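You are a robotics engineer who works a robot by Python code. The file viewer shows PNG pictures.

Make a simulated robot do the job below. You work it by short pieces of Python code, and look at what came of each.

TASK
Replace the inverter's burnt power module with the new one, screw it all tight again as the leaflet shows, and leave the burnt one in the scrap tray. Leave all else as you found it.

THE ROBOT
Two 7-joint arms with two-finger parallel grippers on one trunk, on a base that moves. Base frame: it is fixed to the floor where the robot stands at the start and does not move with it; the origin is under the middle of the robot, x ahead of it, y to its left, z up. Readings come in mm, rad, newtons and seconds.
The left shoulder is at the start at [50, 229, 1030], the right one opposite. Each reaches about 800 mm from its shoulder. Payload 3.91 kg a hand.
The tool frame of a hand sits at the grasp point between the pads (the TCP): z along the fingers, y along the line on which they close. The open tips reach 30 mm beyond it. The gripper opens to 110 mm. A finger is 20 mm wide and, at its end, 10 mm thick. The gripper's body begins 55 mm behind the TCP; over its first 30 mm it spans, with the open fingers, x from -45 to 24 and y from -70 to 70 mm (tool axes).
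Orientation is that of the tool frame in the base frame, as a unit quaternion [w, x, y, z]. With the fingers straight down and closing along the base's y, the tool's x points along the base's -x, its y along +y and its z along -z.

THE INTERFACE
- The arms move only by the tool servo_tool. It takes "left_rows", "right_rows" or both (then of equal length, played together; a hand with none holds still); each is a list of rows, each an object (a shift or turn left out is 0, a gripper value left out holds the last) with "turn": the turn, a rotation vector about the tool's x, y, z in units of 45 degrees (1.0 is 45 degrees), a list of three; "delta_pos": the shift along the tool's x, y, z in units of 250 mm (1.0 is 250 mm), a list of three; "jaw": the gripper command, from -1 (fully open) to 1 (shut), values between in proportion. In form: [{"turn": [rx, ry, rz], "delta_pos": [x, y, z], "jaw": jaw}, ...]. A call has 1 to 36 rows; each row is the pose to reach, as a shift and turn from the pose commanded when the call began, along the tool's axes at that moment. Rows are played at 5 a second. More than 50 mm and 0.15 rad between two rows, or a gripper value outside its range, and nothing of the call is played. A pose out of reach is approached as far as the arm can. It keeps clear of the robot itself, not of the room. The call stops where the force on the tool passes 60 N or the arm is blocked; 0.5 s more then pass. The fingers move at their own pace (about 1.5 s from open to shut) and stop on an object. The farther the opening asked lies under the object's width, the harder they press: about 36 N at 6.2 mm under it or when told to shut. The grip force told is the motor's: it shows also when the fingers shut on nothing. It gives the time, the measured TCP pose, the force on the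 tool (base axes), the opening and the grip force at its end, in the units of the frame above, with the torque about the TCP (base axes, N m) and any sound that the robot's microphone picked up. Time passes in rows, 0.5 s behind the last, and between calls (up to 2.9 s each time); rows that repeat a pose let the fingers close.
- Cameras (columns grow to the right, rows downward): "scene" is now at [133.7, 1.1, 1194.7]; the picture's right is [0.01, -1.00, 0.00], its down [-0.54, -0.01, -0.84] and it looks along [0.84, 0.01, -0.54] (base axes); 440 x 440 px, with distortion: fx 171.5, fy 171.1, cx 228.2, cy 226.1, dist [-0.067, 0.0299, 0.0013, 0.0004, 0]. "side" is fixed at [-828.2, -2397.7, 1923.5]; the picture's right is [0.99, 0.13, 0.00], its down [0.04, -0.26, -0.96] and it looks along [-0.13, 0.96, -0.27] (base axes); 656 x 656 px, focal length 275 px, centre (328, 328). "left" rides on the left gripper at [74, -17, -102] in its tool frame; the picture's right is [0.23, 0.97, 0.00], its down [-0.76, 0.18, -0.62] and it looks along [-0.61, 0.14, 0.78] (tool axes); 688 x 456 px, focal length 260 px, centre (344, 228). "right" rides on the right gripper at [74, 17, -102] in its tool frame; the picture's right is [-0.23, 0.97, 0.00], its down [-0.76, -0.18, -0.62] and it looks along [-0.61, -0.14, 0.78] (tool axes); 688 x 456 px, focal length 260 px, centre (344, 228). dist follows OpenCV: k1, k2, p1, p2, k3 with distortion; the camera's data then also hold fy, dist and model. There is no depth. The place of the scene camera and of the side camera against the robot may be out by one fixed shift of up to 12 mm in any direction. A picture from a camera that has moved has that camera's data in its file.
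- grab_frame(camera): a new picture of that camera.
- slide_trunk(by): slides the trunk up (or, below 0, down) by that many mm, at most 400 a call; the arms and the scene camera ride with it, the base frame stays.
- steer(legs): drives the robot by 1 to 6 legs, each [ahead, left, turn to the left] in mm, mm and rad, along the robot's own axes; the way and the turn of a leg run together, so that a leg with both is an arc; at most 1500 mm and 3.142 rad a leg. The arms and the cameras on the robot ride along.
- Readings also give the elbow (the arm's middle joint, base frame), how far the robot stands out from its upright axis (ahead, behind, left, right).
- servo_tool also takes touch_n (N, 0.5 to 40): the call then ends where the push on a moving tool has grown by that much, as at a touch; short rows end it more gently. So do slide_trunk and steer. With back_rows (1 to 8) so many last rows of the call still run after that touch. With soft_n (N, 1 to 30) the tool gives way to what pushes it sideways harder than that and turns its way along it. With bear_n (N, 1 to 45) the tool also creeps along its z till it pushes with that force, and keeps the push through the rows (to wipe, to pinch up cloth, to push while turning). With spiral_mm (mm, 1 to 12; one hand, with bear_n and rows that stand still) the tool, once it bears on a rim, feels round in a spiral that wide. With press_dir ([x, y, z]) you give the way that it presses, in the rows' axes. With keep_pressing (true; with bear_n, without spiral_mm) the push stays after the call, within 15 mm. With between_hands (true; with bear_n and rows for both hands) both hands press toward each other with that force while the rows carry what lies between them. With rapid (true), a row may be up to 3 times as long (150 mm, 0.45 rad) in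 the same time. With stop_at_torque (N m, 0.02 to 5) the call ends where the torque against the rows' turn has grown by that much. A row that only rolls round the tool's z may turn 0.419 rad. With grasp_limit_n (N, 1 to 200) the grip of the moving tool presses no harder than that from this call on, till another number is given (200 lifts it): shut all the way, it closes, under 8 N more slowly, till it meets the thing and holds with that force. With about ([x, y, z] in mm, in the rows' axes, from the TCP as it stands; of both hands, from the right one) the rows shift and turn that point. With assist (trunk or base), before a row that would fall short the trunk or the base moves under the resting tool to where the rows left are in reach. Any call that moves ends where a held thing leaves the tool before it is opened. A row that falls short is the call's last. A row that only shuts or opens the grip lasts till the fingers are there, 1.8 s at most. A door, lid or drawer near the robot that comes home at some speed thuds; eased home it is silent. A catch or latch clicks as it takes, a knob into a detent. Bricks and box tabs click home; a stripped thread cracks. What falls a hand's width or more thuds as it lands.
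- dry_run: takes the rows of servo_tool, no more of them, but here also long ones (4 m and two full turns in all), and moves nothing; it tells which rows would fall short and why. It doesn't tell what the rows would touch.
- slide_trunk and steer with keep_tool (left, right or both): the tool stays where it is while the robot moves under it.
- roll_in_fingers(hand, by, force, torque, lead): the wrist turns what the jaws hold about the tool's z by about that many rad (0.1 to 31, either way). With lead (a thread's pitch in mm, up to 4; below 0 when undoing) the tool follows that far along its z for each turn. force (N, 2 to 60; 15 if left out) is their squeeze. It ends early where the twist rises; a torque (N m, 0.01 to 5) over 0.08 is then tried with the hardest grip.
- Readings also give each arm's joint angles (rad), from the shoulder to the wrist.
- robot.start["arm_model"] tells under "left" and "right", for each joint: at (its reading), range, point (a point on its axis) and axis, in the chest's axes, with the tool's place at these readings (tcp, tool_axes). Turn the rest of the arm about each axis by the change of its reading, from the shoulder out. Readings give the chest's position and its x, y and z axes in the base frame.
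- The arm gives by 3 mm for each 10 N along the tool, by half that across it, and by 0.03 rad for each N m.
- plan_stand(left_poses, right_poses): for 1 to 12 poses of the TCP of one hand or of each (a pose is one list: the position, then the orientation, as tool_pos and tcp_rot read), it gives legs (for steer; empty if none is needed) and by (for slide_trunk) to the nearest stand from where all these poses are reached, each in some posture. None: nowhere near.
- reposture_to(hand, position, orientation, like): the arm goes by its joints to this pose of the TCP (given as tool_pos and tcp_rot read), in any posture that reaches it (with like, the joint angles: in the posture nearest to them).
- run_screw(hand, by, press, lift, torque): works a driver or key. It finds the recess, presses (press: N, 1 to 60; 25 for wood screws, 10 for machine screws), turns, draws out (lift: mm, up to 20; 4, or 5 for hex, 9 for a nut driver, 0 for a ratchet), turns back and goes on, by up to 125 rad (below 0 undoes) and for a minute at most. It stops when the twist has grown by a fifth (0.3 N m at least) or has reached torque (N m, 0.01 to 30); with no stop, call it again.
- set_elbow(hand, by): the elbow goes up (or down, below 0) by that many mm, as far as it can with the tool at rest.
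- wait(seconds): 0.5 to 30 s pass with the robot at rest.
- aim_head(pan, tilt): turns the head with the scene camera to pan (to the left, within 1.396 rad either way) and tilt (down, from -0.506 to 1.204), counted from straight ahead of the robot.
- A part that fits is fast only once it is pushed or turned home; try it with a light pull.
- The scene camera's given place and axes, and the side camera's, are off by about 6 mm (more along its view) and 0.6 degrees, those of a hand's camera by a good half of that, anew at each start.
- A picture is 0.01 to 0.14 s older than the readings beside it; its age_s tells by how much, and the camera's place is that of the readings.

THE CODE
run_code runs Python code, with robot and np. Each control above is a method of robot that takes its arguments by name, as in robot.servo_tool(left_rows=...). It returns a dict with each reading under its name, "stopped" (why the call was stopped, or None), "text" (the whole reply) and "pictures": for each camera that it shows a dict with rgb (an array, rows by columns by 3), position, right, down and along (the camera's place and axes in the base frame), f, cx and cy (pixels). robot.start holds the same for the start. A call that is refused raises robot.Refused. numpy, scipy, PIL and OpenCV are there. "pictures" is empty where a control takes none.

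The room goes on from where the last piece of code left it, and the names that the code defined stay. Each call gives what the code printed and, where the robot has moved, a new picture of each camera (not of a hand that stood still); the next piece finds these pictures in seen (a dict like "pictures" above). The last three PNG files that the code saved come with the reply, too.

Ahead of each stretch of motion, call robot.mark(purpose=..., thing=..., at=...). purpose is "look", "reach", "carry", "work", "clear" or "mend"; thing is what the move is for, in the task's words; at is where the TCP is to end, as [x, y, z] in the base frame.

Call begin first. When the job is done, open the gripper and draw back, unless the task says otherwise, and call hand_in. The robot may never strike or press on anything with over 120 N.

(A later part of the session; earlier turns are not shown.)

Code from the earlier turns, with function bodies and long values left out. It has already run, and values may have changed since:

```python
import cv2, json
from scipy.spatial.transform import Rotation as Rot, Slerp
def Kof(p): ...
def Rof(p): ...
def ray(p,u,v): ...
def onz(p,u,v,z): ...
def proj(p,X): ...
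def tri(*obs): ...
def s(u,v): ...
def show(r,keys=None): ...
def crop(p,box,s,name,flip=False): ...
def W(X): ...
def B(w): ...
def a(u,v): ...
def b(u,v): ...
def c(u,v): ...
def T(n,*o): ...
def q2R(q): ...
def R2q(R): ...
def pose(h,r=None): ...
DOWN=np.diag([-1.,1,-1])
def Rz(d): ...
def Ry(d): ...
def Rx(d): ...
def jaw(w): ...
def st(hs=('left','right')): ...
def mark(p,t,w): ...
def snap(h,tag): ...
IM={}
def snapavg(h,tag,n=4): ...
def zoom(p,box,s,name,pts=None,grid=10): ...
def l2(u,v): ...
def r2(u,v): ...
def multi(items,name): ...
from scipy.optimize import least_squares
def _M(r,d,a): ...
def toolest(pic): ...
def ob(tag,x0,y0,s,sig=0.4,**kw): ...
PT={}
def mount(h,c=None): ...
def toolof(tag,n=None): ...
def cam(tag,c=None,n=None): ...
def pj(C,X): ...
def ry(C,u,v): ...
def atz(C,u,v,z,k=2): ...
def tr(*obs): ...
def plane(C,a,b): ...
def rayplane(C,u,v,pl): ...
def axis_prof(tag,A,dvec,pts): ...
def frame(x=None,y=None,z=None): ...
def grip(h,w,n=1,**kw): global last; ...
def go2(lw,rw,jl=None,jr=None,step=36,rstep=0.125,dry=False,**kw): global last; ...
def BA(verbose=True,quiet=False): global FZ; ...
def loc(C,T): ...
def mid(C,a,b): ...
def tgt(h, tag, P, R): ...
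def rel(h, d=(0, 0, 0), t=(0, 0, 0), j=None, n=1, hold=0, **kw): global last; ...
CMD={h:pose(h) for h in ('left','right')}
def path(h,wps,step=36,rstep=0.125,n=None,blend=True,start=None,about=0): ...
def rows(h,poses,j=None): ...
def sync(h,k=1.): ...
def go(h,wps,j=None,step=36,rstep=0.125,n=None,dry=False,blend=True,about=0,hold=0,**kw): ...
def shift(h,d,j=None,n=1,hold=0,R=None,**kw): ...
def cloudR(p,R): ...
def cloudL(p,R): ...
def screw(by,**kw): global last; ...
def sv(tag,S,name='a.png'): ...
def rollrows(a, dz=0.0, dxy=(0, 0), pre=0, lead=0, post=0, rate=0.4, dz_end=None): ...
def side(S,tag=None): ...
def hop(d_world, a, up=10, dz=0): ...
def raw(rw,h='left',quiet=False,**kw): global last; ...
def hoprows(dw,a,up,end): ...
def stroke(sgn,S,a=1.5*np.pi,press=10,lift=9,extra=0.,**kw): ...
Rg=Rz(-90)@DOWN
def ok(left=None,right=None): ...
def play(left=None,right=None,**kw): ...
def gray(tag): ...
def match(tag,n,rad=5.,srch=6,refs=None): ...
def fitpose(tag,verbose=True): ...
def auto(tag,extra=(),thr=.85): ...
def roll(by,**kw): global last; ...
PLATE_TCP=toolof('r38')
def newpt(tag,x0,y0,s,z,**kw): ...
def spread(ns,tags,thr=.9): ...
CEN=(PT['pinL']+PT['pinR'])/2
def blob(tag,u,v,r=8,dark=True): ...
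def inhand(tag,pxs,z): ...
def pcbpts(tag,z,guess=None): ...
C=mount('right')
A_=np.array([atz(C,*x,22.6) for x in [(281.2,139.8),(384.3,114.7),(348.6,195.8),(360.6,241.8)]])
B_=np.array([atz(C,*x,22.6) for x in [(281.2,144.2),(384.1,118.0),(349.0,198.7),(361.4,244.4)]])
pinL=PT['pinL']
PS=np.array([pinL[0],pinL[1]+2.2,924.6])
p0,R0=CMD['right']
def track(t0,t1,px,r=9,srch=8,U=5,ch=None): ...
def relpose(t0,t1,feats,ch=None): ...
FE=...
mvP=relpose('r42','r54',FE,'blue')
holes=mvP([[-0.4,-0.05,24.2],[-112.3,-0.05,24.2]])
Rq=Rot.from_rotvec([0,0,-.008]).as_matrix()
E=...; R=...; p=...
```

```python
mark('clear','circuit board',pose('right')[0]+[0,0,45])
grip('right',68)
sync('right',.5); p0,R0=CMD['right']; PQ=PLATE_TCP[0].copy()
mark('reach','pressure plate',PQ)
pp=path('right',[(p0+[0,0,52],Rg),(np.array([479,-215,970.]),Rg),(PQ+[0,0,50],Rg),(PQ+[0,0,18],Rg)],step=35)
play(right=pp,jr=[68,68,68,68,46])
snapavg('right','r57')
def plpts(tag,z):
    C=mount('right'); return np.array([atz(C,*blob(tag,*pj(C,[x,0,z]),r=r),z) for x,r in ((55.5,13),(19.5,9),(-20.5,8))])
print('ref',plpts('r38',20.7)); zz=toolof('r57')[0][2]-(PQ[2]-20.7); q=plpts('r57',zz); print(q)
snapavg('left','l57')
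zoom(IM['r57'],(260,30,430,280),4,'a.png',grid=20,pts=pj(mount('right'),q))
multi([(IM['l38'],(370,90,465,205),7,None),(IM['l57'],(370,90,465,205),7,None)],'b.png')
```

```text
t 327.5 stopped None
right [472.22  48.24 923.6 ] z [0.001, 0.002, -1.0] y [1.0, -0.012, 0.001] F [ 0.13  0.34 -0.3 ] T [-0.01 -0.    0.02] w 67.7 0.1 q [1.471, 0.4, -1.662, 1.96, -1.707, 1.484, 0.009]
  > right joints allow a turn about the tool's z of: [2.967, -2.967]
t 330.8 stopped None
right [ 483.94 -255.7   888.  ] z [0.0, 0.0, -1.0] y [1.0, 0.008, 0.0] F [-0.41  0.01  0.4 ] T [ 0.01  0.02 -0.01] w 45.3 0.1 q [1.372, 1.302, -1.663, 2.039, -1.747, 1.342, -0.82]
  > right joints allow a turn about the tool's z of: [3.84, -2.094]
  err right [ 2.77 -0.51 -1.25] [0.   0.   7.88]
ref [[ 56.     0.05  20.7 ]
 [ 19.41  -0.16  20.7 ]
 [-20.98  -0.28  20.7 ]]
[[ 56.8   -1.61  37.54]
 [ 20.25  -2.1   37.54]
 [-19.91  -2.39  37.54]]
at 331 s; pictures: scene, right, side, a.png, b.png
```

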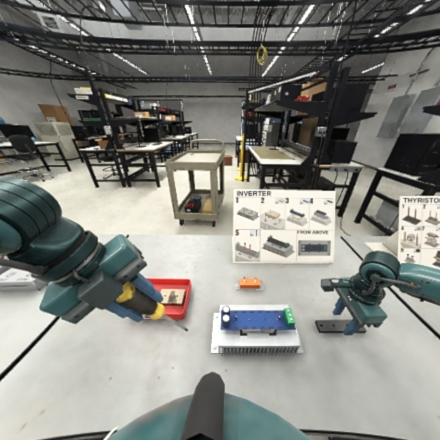

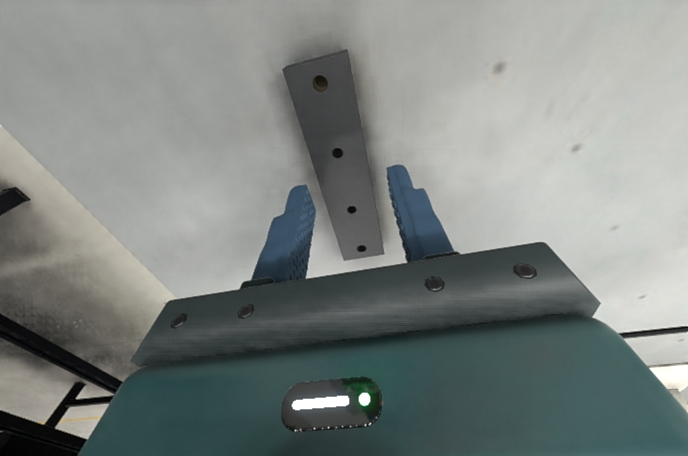

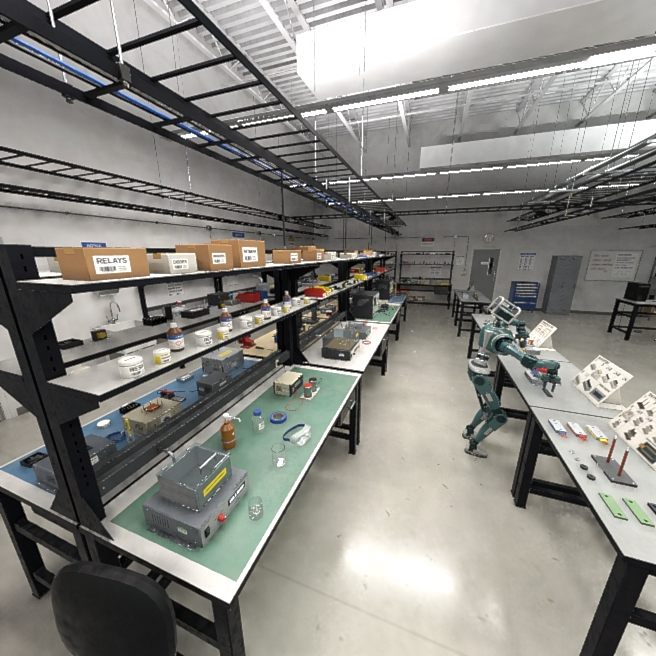

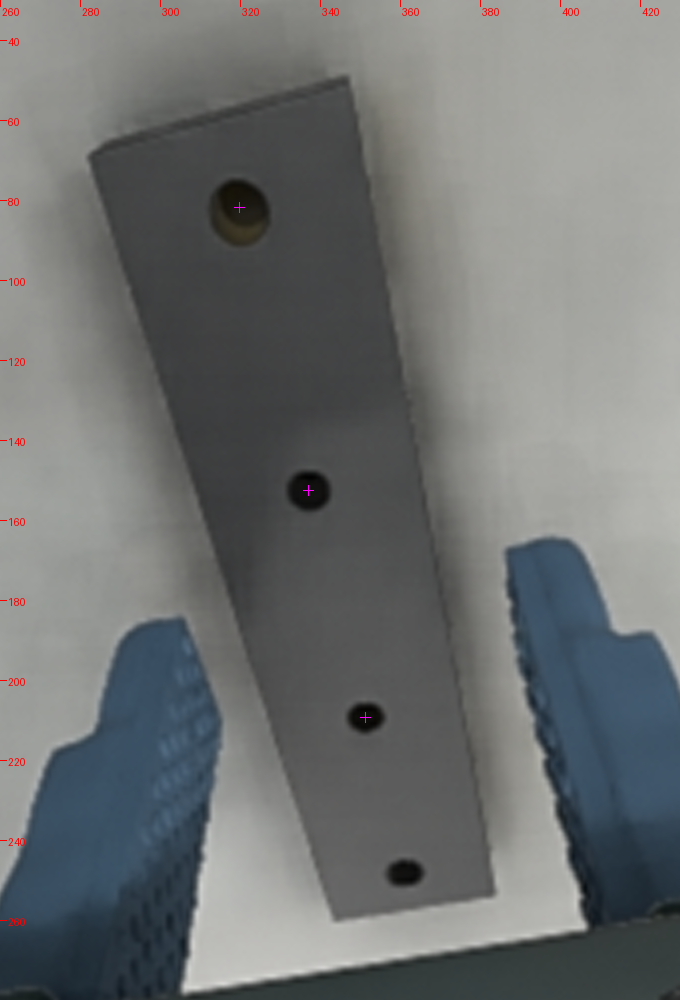

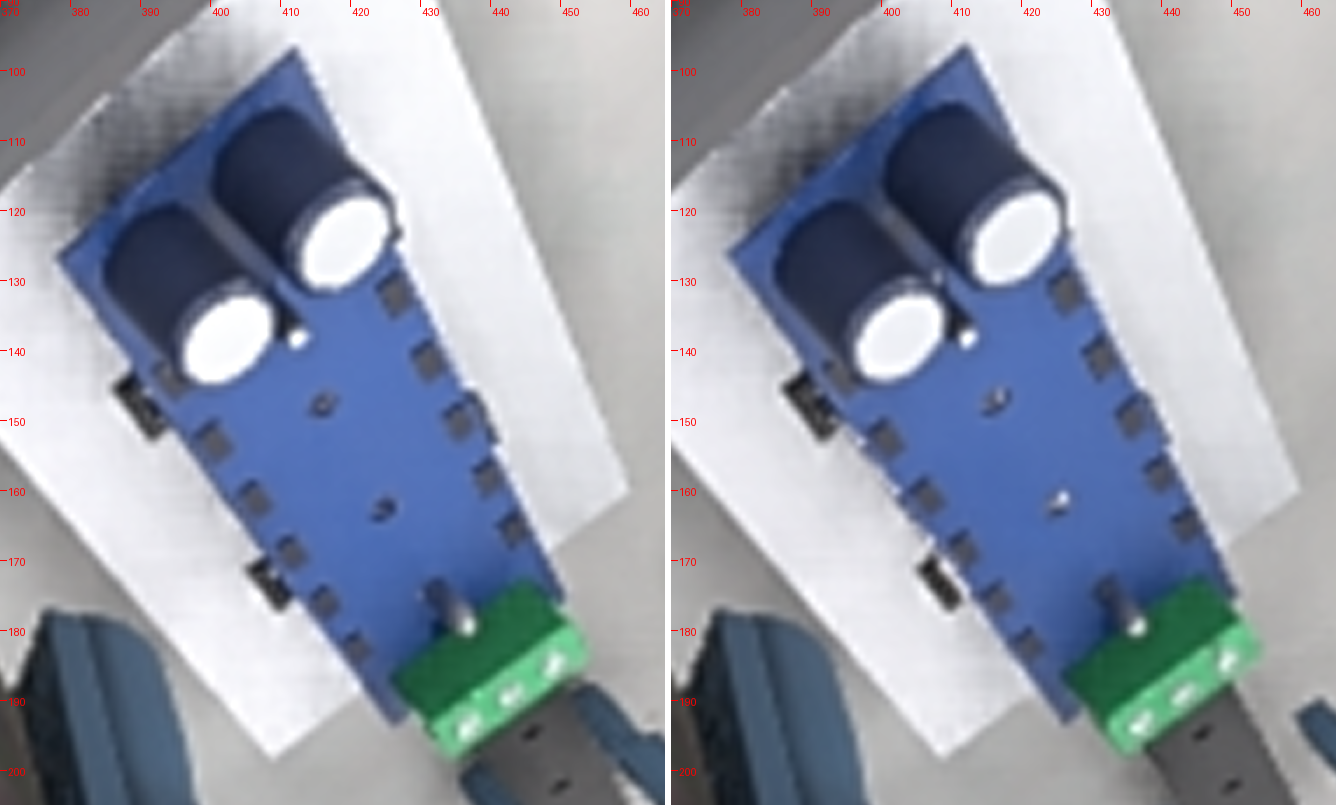

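```python
pp=path('right',[(CMD['right'][0]+[-2.0,0.3,-16.6],Rot.from_rotvec([0,0,-.006]).as_matrix()@Rg)],n=3); pp+=[pp[-1]]
play(right=pp,jr=[46,46,42,0],grasp_limit_n=25)
snapavg('right','r58'); print(plpts('r58',20.7))
p0,R0=CMD['right']; PS=np.array([CEN[0],CEN[1],934.8])
mark('carry','pressure plate',PS)
sync('right',.6);p0,R0=CMD['right']
go('right',[(p0+[0,0,40],Rg),(np.array([p0[0],p0[1]+10,975]),Rg),(PS+[0,-12,48],Rg),(PS+[0,0,35],Rg)],step=32)
snapavg('right','r59'); p,R=auto('r59'); print(PS-p,Rot.from_matrix(R@Rg.T).as_rotvec()*1000); print(plpts('r59',20.7))
FK=[(280.3,75.5,20.7,8),(352,56,20.7,8),(321.2,91,20.7,12),(340.3,166,20.7,9),(356,225.4,20.7,8),(366.2,265,20.7,5)]
mvK=relpose('r38','r59',FK)
multi([(IM['r38'],(260,30,430,280),3.5,[f[:2] for f in FK]),(IM['r59'],(260,30,430,280),3.5,None)],'a.png')
```

```text
t 332.6 stopped None
right [ 481.67 -256.08  872.9 ] z [0.0, 0.0, -1.0] y [1.0, -0.003, 0.0] F [-0.01  1.02 -0.2 ] T [0.02 0.02 0.03] w 31.0 23.4 q [1.339, 1.293, -1.677, 2.028, -1.778, 1.306, -0.803]
  > right joints allow a turn about the tool's z of: [3.84, -2.094]
  err right [ 2.5  -1.2   0.25] [0.   0.   2.62]
[[ 57.15  -0.08  20.7 ]
 [ 20.86  -0.14  20.7 ]
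 [-19.06   0.    20.7 ]]
t 335.6 stopped None
right [471.33 -10.36 969.2 ] z [0.002, -0.001, -1.0] y [1.0, 0.004, 0.002] F [ 0.59 -0.38  0.4 ] T [0.01 0.   0.  ] w 31.0 23.1 q [1.539, 0.595, -1.588, 2.087, -1.611, 1.555, -0.084]
  > right joints allow a turn about the tool's z of: [2.967, -2.793]
  err right [-0.35 -2.01 -0.6 ] [-1.26 -1.56  3.8 ]
r59 true [471.51  -8.78 968.25] corr [-0.14  0.17 -0.69] [-0.06 -0.04  1.05] {'qFL': [-0.2, -0.0], 'qFR': [-0.1, 0.1], 'oFL': [-0.2, 0.1], 'qb1': [0.3, -0.0], 'qb2': [0.1, -0.2], 'sp4': [0.2, 0.1], 'kb1': [-0.0, -0.1]}
[  0.17   0.43 -33.45] [-1.44 -0.99  4.87]
[[ 56.16  -0.59  20.7 ]
 [ 20.61  -0.2   20.7 ]
 [-19.06  -0.05  20.7 ]]
shift [ 0.69 -0.08  1.53] turn mrad [-25.87   3.23  -5.9 ] sd [ 0.15  0.09  0.36 31.59  6.22  1.71]
[[0.0, 0.2], [6.4, -10.2], [-0.1, 0.7], [-0.2, -0.3], [-0.0, -0.1], [0.0, 0.1]] [0.82, 0.29, 0.66, 0.92, 0.99, 0.91]
at 336 s; pictures: scene, right, side, a.png
```

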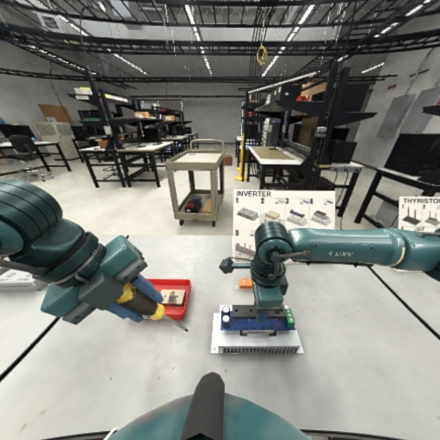

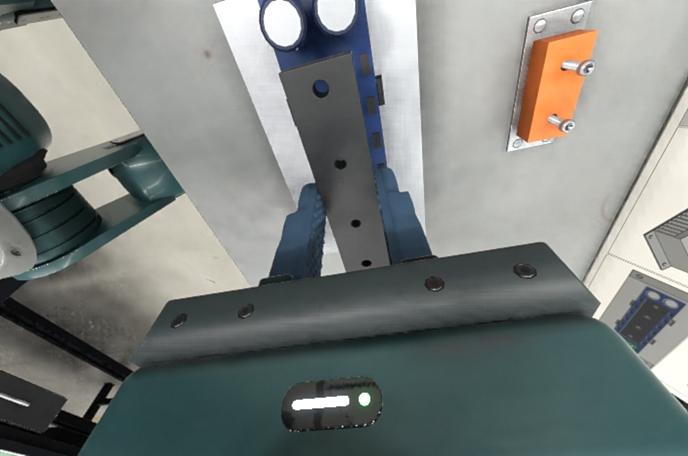

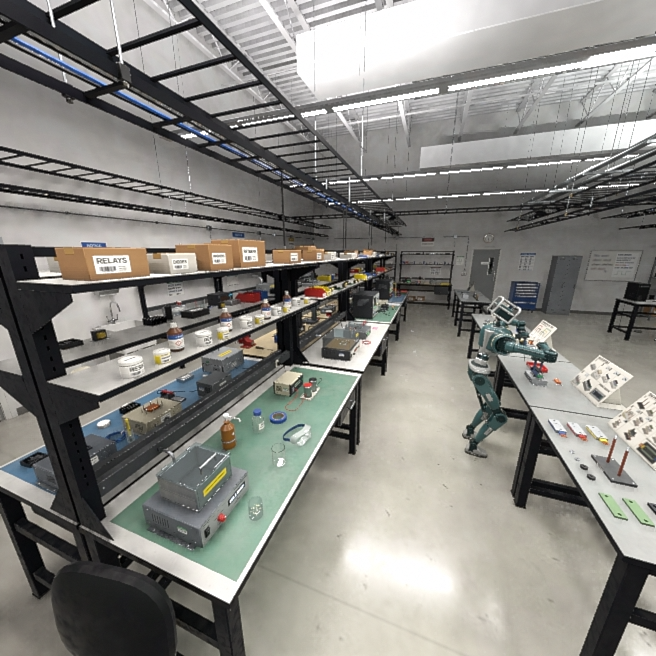

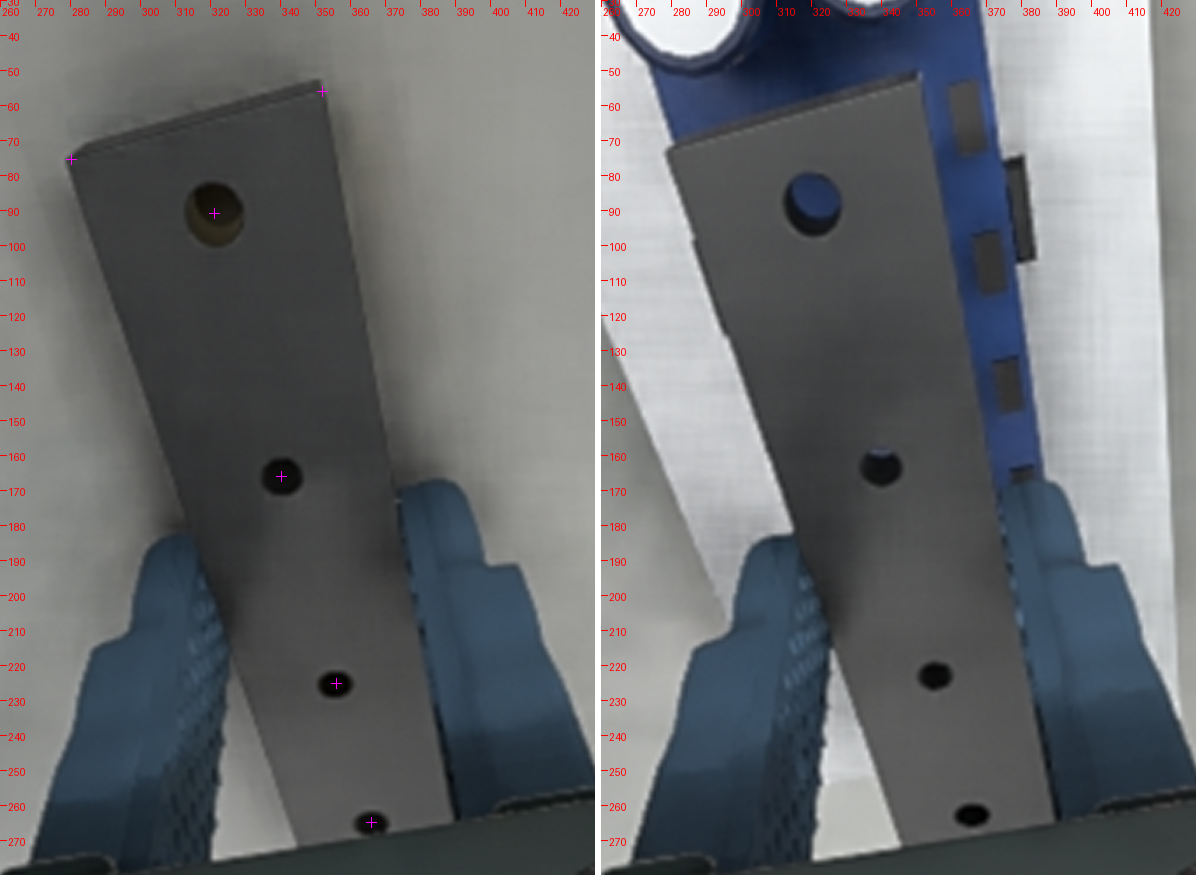

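```python
holesK=np.array([[56.85,-0.12,33],[-55.15,0.0,33]])
shift('right',[0.2,-0.3,-15],n=3)
snapavg('right','r60'); p,R=auto('r60'); print(Rot.from_matrix(R@Rg.T).as_rotvec()*1000)
E=np.array([PT[n]-(p+R@h_) for h_,n in zip(holesK,('pinL','pinR'))]); print(E)
zoom(IM['r60'],(260,30,430,280),4,'a.png')
if np.linalg.norm(E[:,:2],axis=1).max()<1.2:
    e=E.mean(0)
    shift('right',[e[0]*.7,e[1]*.7,-23],n=10,touch_n=5)
    snapavg('right','r61'); p,R=auto('r61',['pinL']); E=np.array([PT[n]-(p+R@h_) for h_,n in zip(holesK,('pinL','pinR'))]); print(E)
    multi([(IM['r37'],(260,30,430,280),3.5,None),(IM['r61'],(260,30,430,280),3.5,None)],'a.png')
```

```text
t 336.6 stopped None
right [470.99  -9.71 955.8 ] z [0.0, 0.0, -1.0] y [1.0, 0.005, 0.0] F [-1.06  0.18  0.1 ] T [-0.01  0.02  0.03] w 31.0 23.1 q [1.513, 0.595, -1.607, 2.082, -1.646, 1.532, -0.087]
  > right joints allow a turn about the tool's z of: [3.142, -2.793]
  err right [-0.89 -1.07  1.  ] [0.   0.   5.06]
r60 true [471.88  -8.64 954.41] corr [ 1.2   0.08 -0.47] [-0.2  -0.29  0.69] {'qFL': [-0.1, 0.1], 'qFR': [-0.1, 0.2], 'oFL': [0.0, -0.4], 'qb1': [-0.1, 0.1], 'qb2': [0.1, -0.1], 'sp4': [0.2, 0.0], 'kb1': [0.1, 0.1]}
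[ 0.19 -0.67  6.02]
[[ 0.28 -0.69 -4.32]
 [-0.58 -0.43 -4.36]]
t 339.0 stopped stopped in row 10 (right hand): the force on the tool changed by as much as was asked; the commanded pose now lies on the row's line, as far along as the tool got
right [471.34  -9.43 936.1 ] z [0.003, 0.0, -1.0] y [1.0, 0.005, 0.003] F [-1.24  0.55 -0.6 ] T [-0.02 -0.01 -0.03] w 31.0 22.9 q [1.478, 0.592, -1.634, 2.075, -1.695, 1.508, -0.089]
  > right joints allow a turn about the tool's z of: [3.142, -2.793]
  > stopped in row 10 (right hand): the force on the tool changed by as much as was asked; the commanded pose now lies on the row's line, as far along as the tool got
  err right [-0.44 -0.4   4.3 ] [ 0.3  -2.81  5.06]
r61 true [471.92  -8.71 935.84] corr [ 0.03  0.83 -0.39] [0.6  0.06 1.17] {'qFL': [-0.0, -0.1], 'qFR': [-0.1, 0.1], 'oFL': [-0.1, -0.0], 'qb1': [-0.0, -0.1], 'qb2': [0.1, -0.2], 'sp4': [0.1, -0.1], 'kb1': [-0.4, 0.2], 'pinL': [0.3, 0.0]}
[[ 0.22 -0.64 14.22]
 [-0.63 -0.38 14.25]]
at 339 s; pictures: scene, right, side, a.png
```

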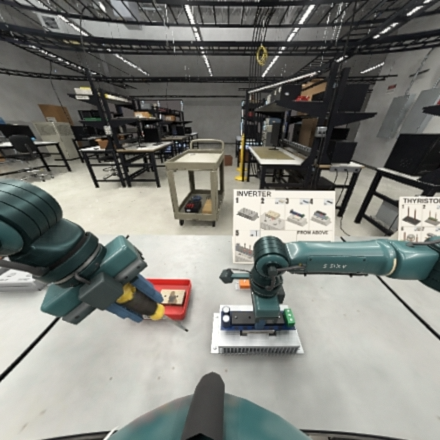

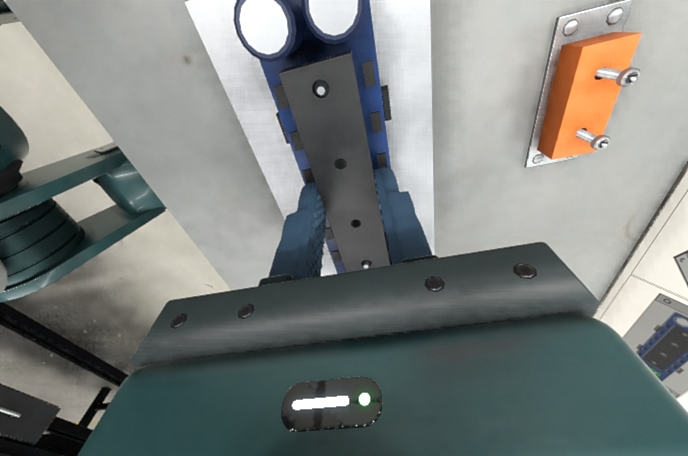

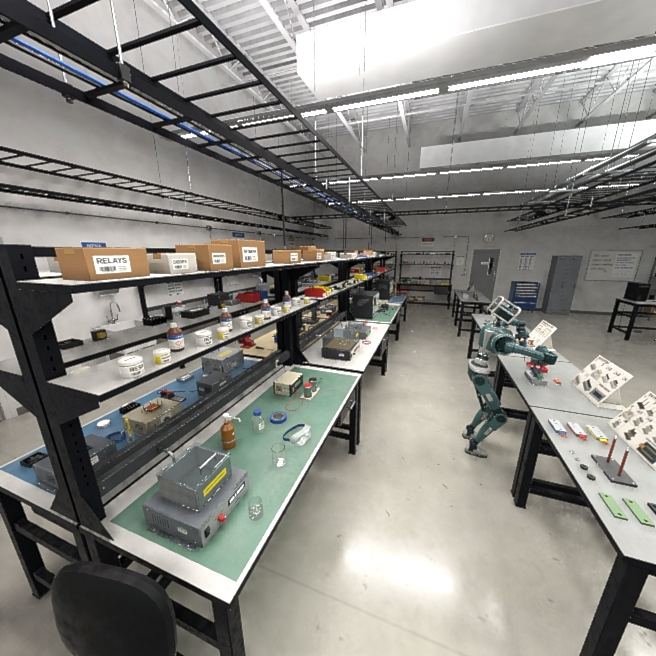

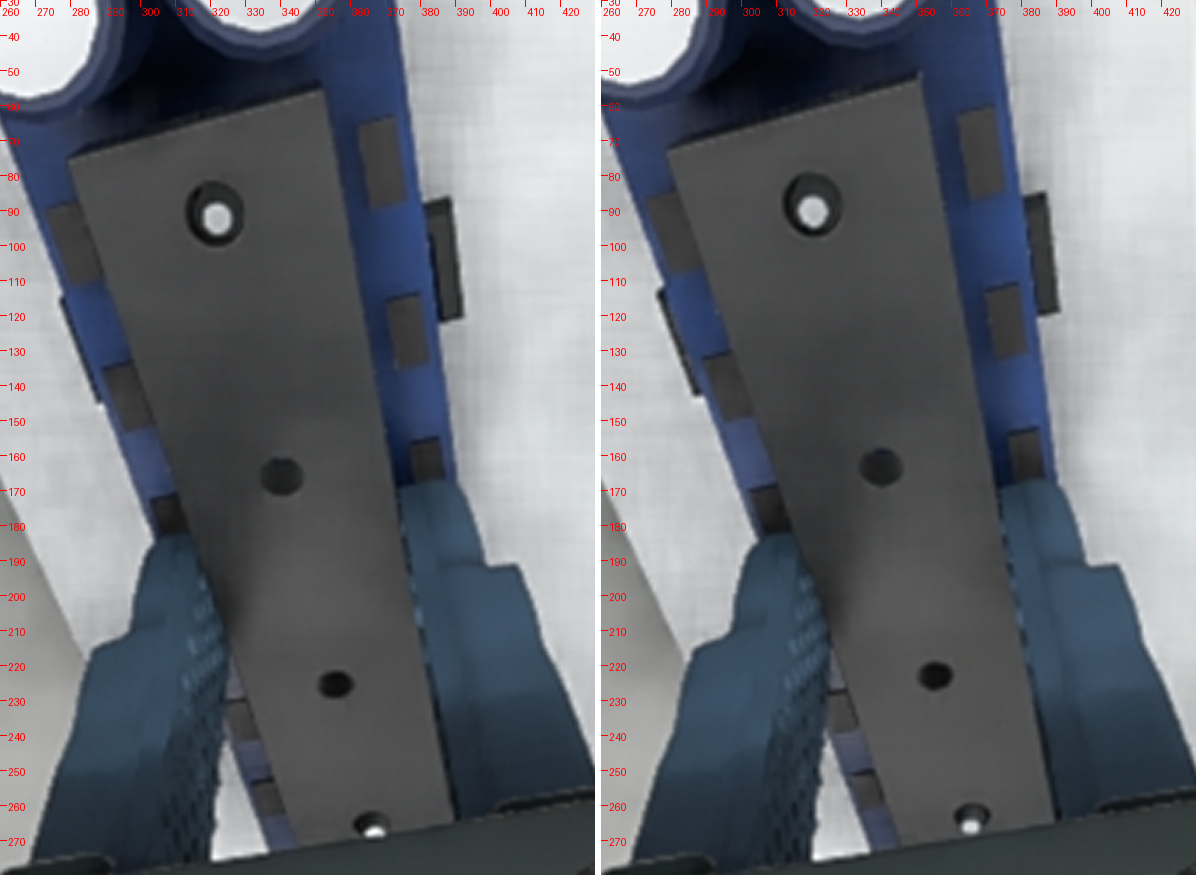

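```python
snapavg('left','l61'); auto('l61',['cap1','cap2'])
multi([(IM['r61'],(575,55,655,165),6,pj(cam('r61'),[PT['hL']+[0,0,19],PT['hR']+[0,0,19]])),(IM['r56'],(555,150,635,245),6,pj(cam('r56'),[PT['hL']+[0,0,19],PT['hR']+[0,0,19]])),(IM['l57'],(485,40,525,90),11,pj(cam('l27'),[PT['hL']+[0,0,19],PT['hR']+[0,0,19]]))],'a.png')
zoom(IM['r35'],(270,175,315,220),12,'b.png',pts=pj(cam('r35'),[PT['hR']+[0,0,19]]))
```

```text
l61 true [ 399.43  218.13 1089.41] corr [0.57 0.6  0.21] [ 0.45 -0.52  0.71] {'tFR': [-0.3, 0.2], 'tFL': [0.0, -0.1], 'tBL': [0.1, -0.0], 'bBL': [-0.1, 0.0], 'qFR': [-0.0, -0.0], 'oFL': [-0.1, -0.0], 'qb1': [0.2, -0.7], 'sp4': [-0.1, -0.2], 'kf1': [0.5, 0.9]}
at 339 s; pictures: a.png, b.png
```

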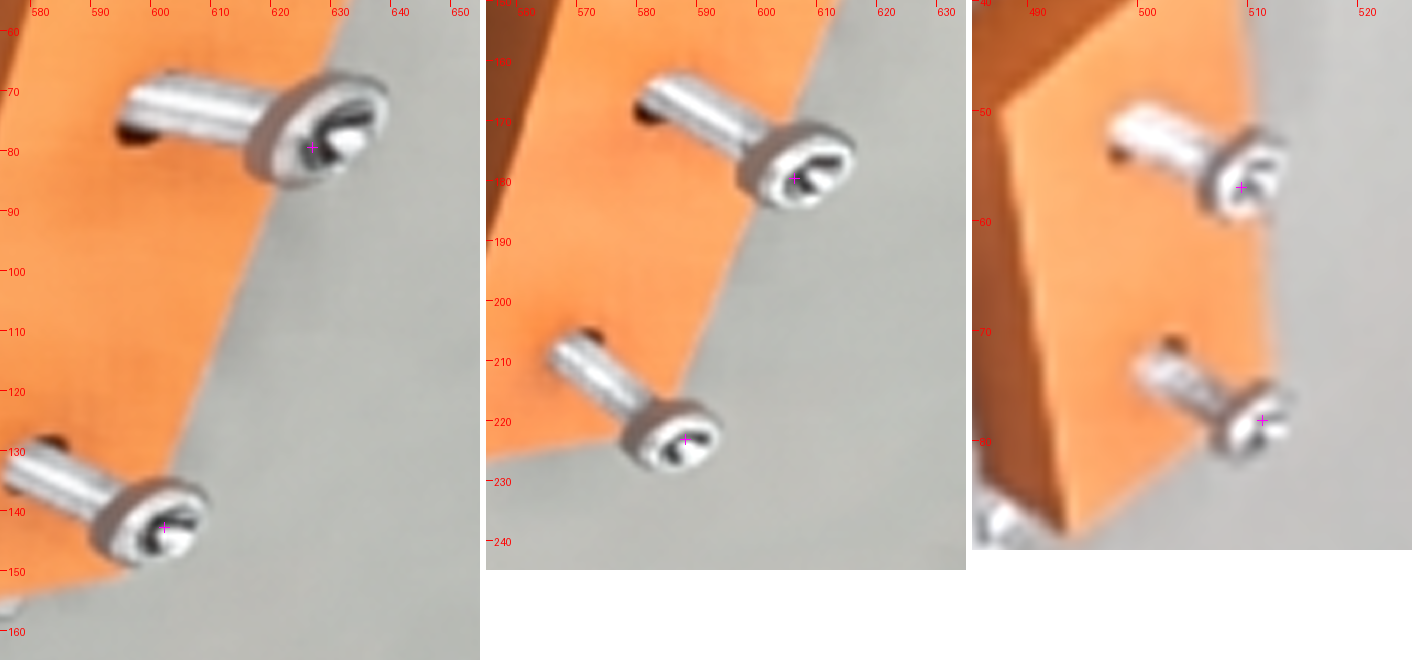

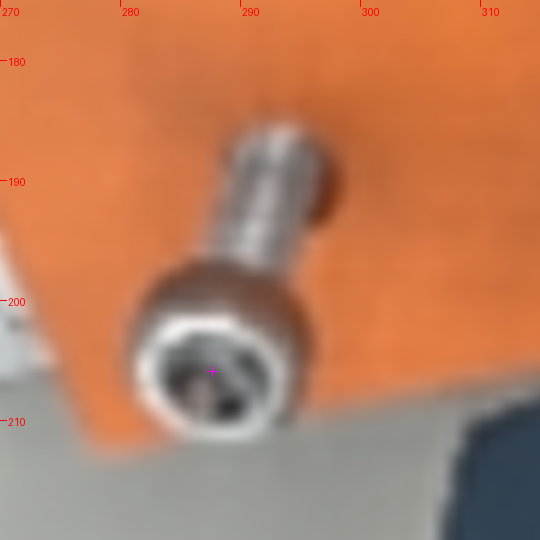

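```python
HL,e1=tr(('r61',575+334/6,55+130/6),('r56',555+(813-486)/6,150+171/6),('l27',485+(1252-972)/11,40+178/11))
HR,e2=tr(('r61',575+167/6,55+529/6),('r56',555+(682-486)/6,150+443/6),('l27',485+(1257-972)/11,40+425/11))
print(HL,e1,HL-PT['hL']);print(HR,e2,HR-PT['hR'])
```

```text
[631.94  10.96 881.47] [0.14, 0.04, 0.12] [ 0.32  1.52 20.26]
[630.92 -26.1  880.96] [0.4, 0.12, 0.4] [-0.88  0.43 19.75]
at 339 s; pictures: none, as the robot has not moved
```

```python
mark('clear','pressure plate',pose('right')[0]+[0,0,35])
grip('right',44)
p0,R0=CMD['right']; GL=np.array([631.9,10.2,905.])
mark('reach','left screw',GL)
pp=path('right',[(p0+[0,0,36],Rg),(np.array([560,0,972.]),Rz(-45)@DOWN),(GL+[-5,0,45],DOWN),(GL+[0,0,16],DOWN)],step=32)
play(right=pp,jr=[44,44,44,18])
snapavg('right','r62'); snapavg('left','l62'); p,R=auto('r62')
multi([(IM['r62'],(260,110,400,220),6,pj(cam('r62'),[HL,HR])),(IM['l62'],(480,30,540,100),9,pj(cam('l27'),[HL,HR]))],'a.png')
```

```text
t 339.6 stopped None
right [471.44  -9.41 936.1 ] z [0.0, 0.0, -1.0] y [1.0, 0.004, 0.0] F [ 0.16 -0.27  0.3 ] T [ 0.01 -0.01 -0.02] w 44.1 0.0 q [1.478, 0.592, -1.634, 2.075, -1.695, 1.508, -0.089]
  > right joints allow a turn about the tool's z of: [3.142, -2.793]
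t 343.4 stopped None
right [631.32  10.06 920.8 ] z [-0.006, -0.003, -1.0] y [0.004, 1.0, -0.003] F [-0.42 -0.91  0.3 ] T [ 0.04 -0.02  0.02] w 18.5 0.0 q [1.464, 0.333, -1.611, 1.34, -1.648, 1.48, -2.128]
  > right joints allow a turn about the tool's z of: [5.061, -0.873]
  err right [-0.58 -0.14 -0.2 ] [-2.62  5.76 -4.45]
r62 true [630.99  10.56 920.38] corr [-0.13  0.53 -0.46] [0.29 0.38 1.29] {'tBR': [0.0, 0.3], 'qFL': [0.3, -0.3], 'qFR': [-0.3, -0.2]}
at 343 s; pictures: scene, right, side, a.png
```

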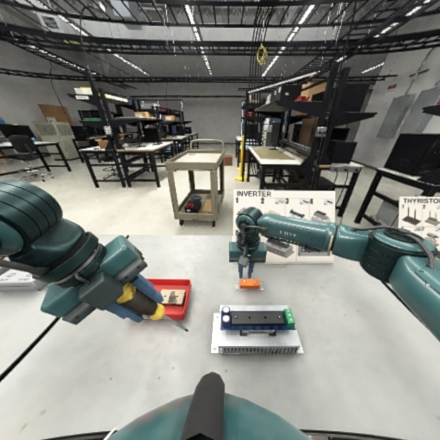

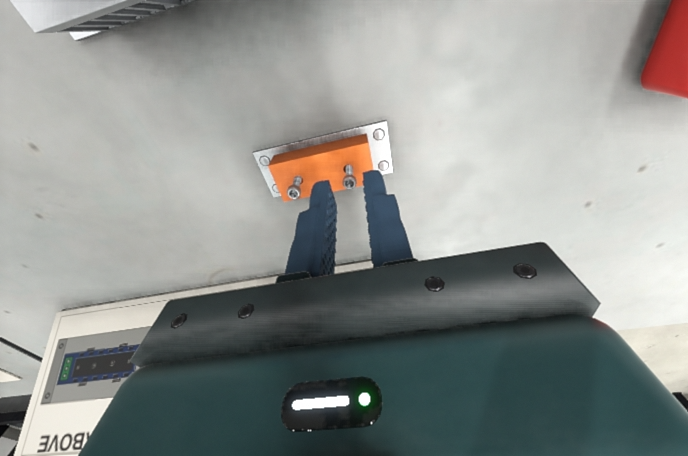

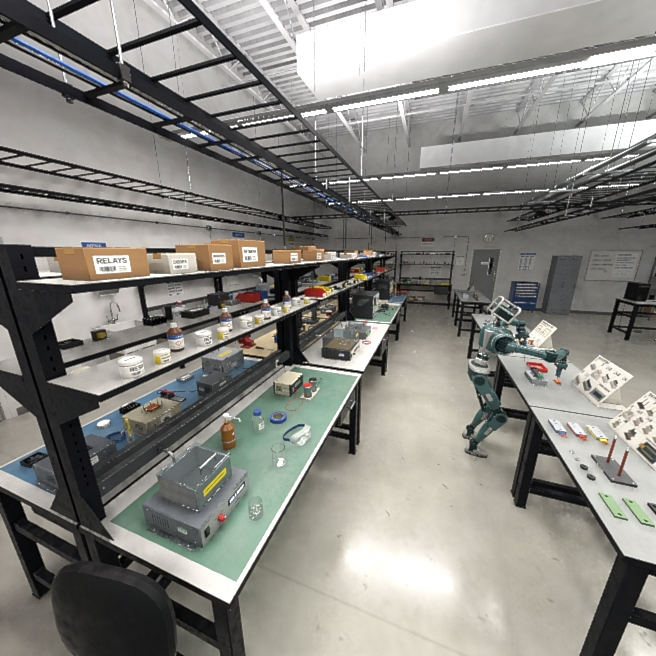

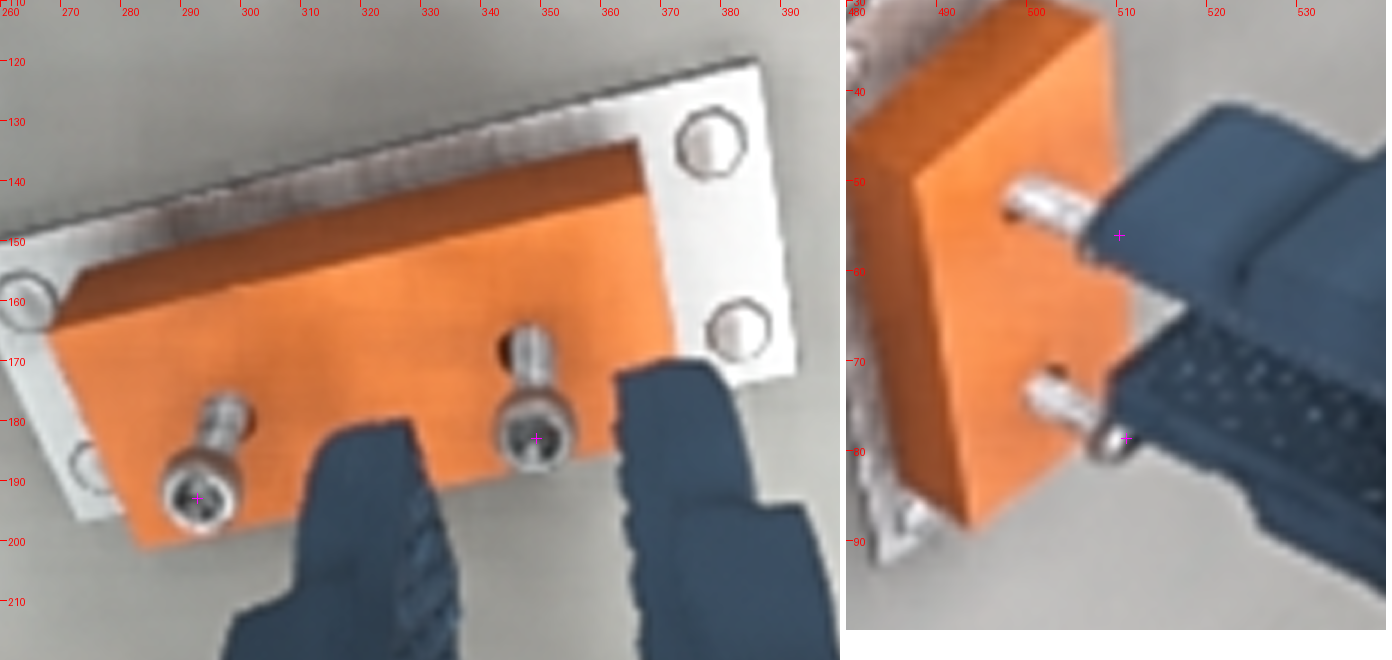

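```python
tgtp=np.array([HL[0]+0.1,10.3,HL[2]+23.7]); d=tgtp-p; print(d)
pp=path('right',[(CMD['right'][0]+d,Rot.from_rotvec([.002,-.004,0]).as_matrix()@DOWN)],n=3); pp+=[pp[-1]]
play(right=pp,jr=[18,18,15,0],grasp_limit_n=15)
snapavg('right','r63')
p0,R0=CMD['right']; sL=PT['sL']; sR=PT['sR']
mark('carry','left screw',[sL[0],sL[1],946])
pp=path('right',[(p0+[0,0,26],R0)],n=5,blend=False)[:-1]
pp+=path('right',[(p0+[0,0,45],R0),(np.array([560,sL[1],995.]),DOWN),(np.array([sL[0]+8,sL[1],998.]),DOWN),(np.array([sL[0],sL[1],984.]),DOWN)],start=pp[-1],step=30)
play(right=pp)
snapavg('right','r64');snapavg('left','l64'); p,R=auto('r64',['pinL','pinR','g1','g2','g3','cap1','cap2']); auto('l64',['pinL','pinR','cap1','cap2','g1','g2','g3'])
ST=np.array([0,-0.2,62.3])
multi([(IM['r63'],(325,160,375,210),8,pj(mount('right'),[[0,0,23.8]])),(IM['r64'],(320,140,380,210),8,pj(mount('right'),[ST,[0,0,23.8]])),(IM['l64'],(405,135,455,195),9,pj(cam('l64'),[p+R@ST]))],'a.png')
zoom(IM['r64'],(200,40,500,260),4,'b.png',grid=20,pts=pj(cam('r64'),[PT[n] for n in ('pinL','pinR','kb1','kf1','cap1','cap2','g1','tFL','tFR')]+[[sL[0],sL[1],914.2],[sR[0],sR[1],914.2]]))
```

```text
[  1.06  -0.26 -15.2 ]
t 345.1 stopped None
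right [633.38   9.49 905.4 ] z [0.004, 0.0, -1.0] y [0.006, 1.0, 0.0] F [-0.61 -0.03  0.6 ] T [0.01 0.02 0.  ] w 8.2 25.2 q [1.442, 0.328, -1.623, 1.326, -1.67, 1.45, -2.131]
  > right joints allow a turn about the tool's z of: [5.411, -0.873]
  err right [ 0.43 -0.45 -0.4 ] [-1.56  0.03 -6.45]
t 348.1 stopped None
right [473.5   11.39 985.4 ] z [-0.002, -0.002, -1.0] y [0.004, 1.0, -0.002] F [-0.01 -0.41 -0.4 ] T [ 0.03  0.01 -0.04] w 8.1 24.8 q [1.571, 0.525, -1.566, 2.044, -1.566, 1.578, -1.62]
  > right joints allow a turn about the tool's z of: [4.538, -1.222]
  err right [ 1.76 -0.26  1.4 ] [-2.2   1.78 -4.45]
r64 true [473.01  10.66 984.94] corr [-0.63 -0.8   0.09] [ 0.27 -0.66 -0.33] {'tFR': [0.2, 0.1], 'tBR': [0.0, -0.2], 'tBL': [0.1, -1.0], 'bFR': [0.4, 0.5], 'bFL': [-0.0, 0.0], 'kf1': [1.2, 0.5], 'pinL': [-0.0, -0.0], 'pinR': [0.1, -0.1], 'g1': [-0.8, -0.5], 'g2': [-0.8, -0.0], 'g3': [-0.9, 0.2]}
l64 true [ 399.44  218.05 1089.4 ] corr [0.33 0.52 0.16] [ 0.66 -0.87  0.51] {'tFR': [-0.2, 0.1], 'tFL': [0.2, -0.2], 'tBR': [-0.0, -0.0], 'tBL': [0.2, -0.2], 'bBL': [0.0, -0.1], 'qFL': [-0.2, 0.4], 'qFR': [0.1, -0.1], 'oFL': [0.0, -0.2], 'qb1': [0.1, -0.6], 'sp4': [-0.0, -0.2], 'kf1': [0.3, 0.3], 'pinL': [0.0, -0.2], 'cap1': [0.0, 0.3], 'cap2': [-0.8, 0.6], 'g1': [-0.2, 0.2]}
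at 348 s; pictures: scene, right, side, a.png, b.png
```

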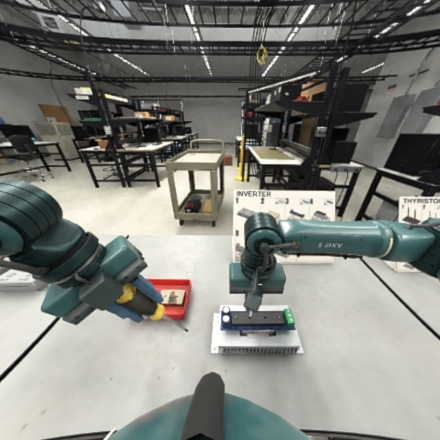

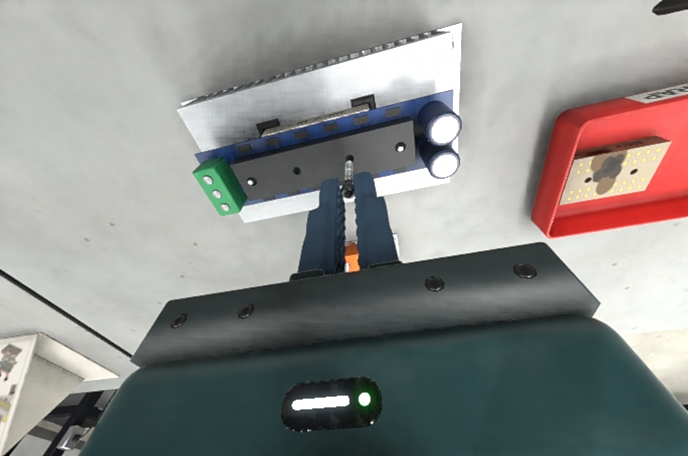

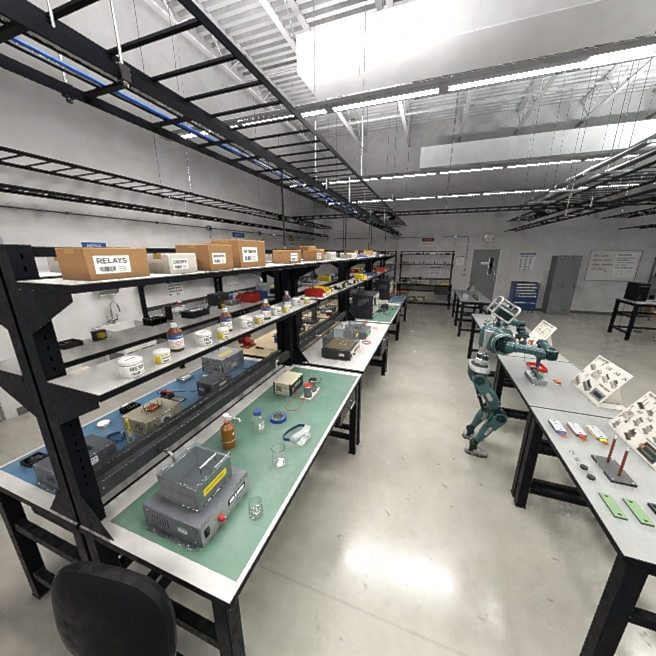

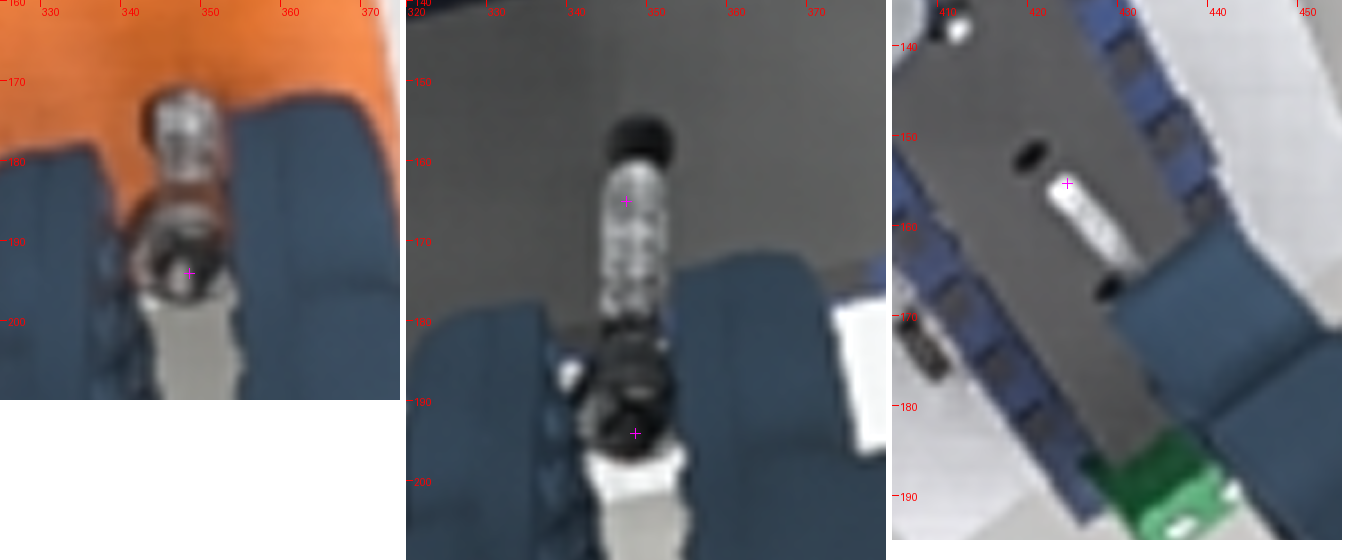

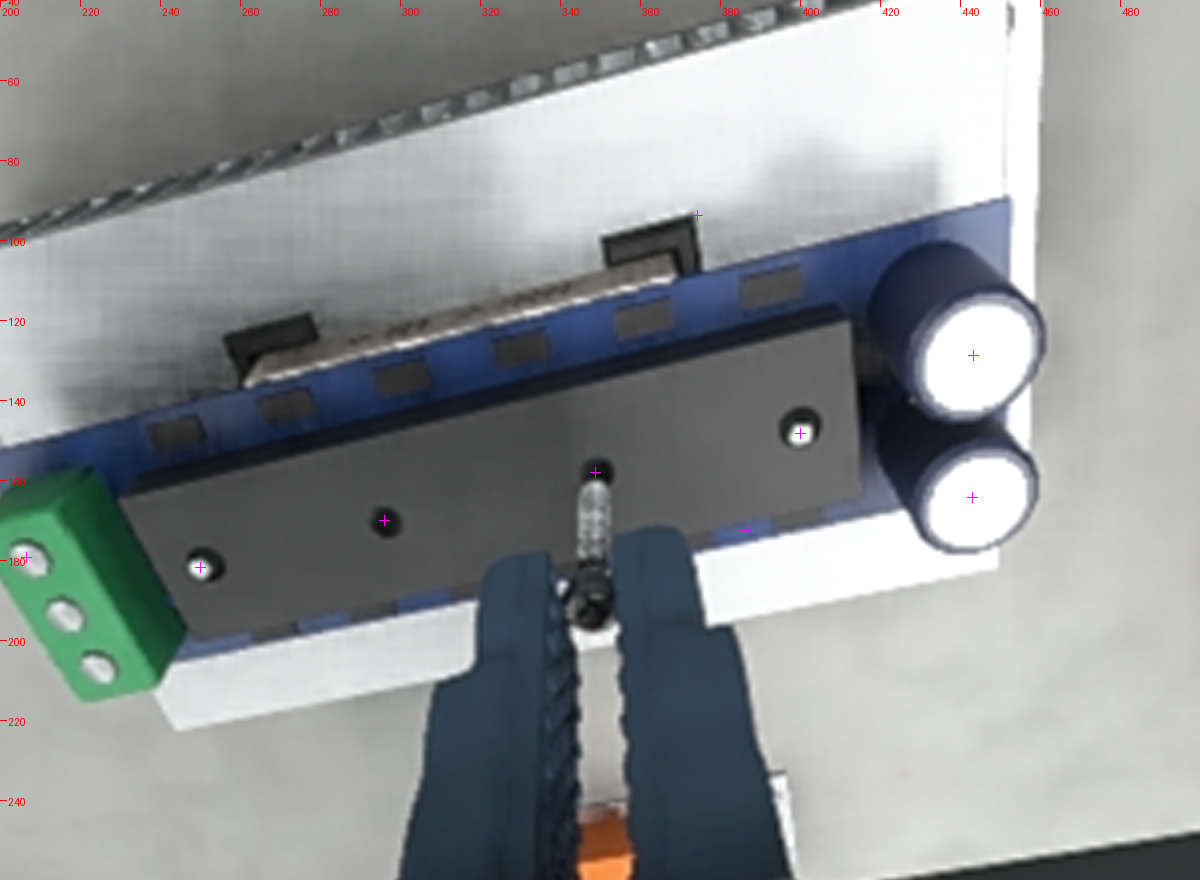

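```python
X,e=tr(('r64',348.4,162.8),('l64',423.7,155.8)); ST=R.T@(X-p); print(X,e,ST,'head',atz(mount('right'),348.2,192,23.8))
HOL,e=tr(('r64',349.1,158.0),('l64',420.4,152.2)); print(HOL,e,atz('r64',349.1,158.0,914.3))
HOR=atz('r64',*blob('r64',296.3,170.3),914.3); print(HOR)
HOL=atz('r64',349.1,158.0,914.3); d=HOL-X; print(d)
shift('right',[d[0],d[1],d[2]+2.5],n=2)
snapavg('right','r65'); p,R=auto('r65',['pinL','pinR']); print(HOL-(p+R@ST))
snapavg('left','l65')
multi([(IM['r65'],(325,145,375,205),10,pj(mount('right'),[ST])),(IM['l65'],(405,135,445,180),12,None)],'a.png')
```

```text
[471.5   11.24 922.82] [0.26, 0.26] [ 1.44  0.69 62.12] head [ 1.46  0.04 23.8 ]
[471.58  11.84 914.55] [0.11, 0.11] [471.57  11.84 914.3 ]
[472.12 -28.11 914.3 ]
[ 0.08  0.6  -8.52]
t 348.9 stopped None
right [473.2   12.34 978.8 ] z [-0.004, -0.0, -1.0] y [0.004, 1.0, -0.0] F [ 0.25  0.26 -0.1 ] T [ 0.02  0.   -0.02] w 8.1 24.7 q [1.559, 0.522, -1.574, 2.042, -1.58, 1.569, -1.62]
  > right joints allow a turn about the tool's z of: [4.538, -1.222]
  err right [1.37 0.1  0.82] [-0.42  3.98 -4.45]
r65 true [472.71  11.87 978.65] corr [-0.15 -0.53 -0.26] [-0.7   0.18 -0.16] {'tFR': [-0.0, -0.1], 'tBR': [0.1, 0.2], 'tBL': [-0.4, -1.1], 'bFR': [-0.1, 0.1], 'bFL': [0.0, 0.0], 'kf1': [0.7, 0.4], 'pinL': [-0.0, -0.1], 'pinR': [-0.3, -0.1]}
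[ 0.55 -0.65 -2.24]
at 349 s; pictures: scene, right, side, a.png
```

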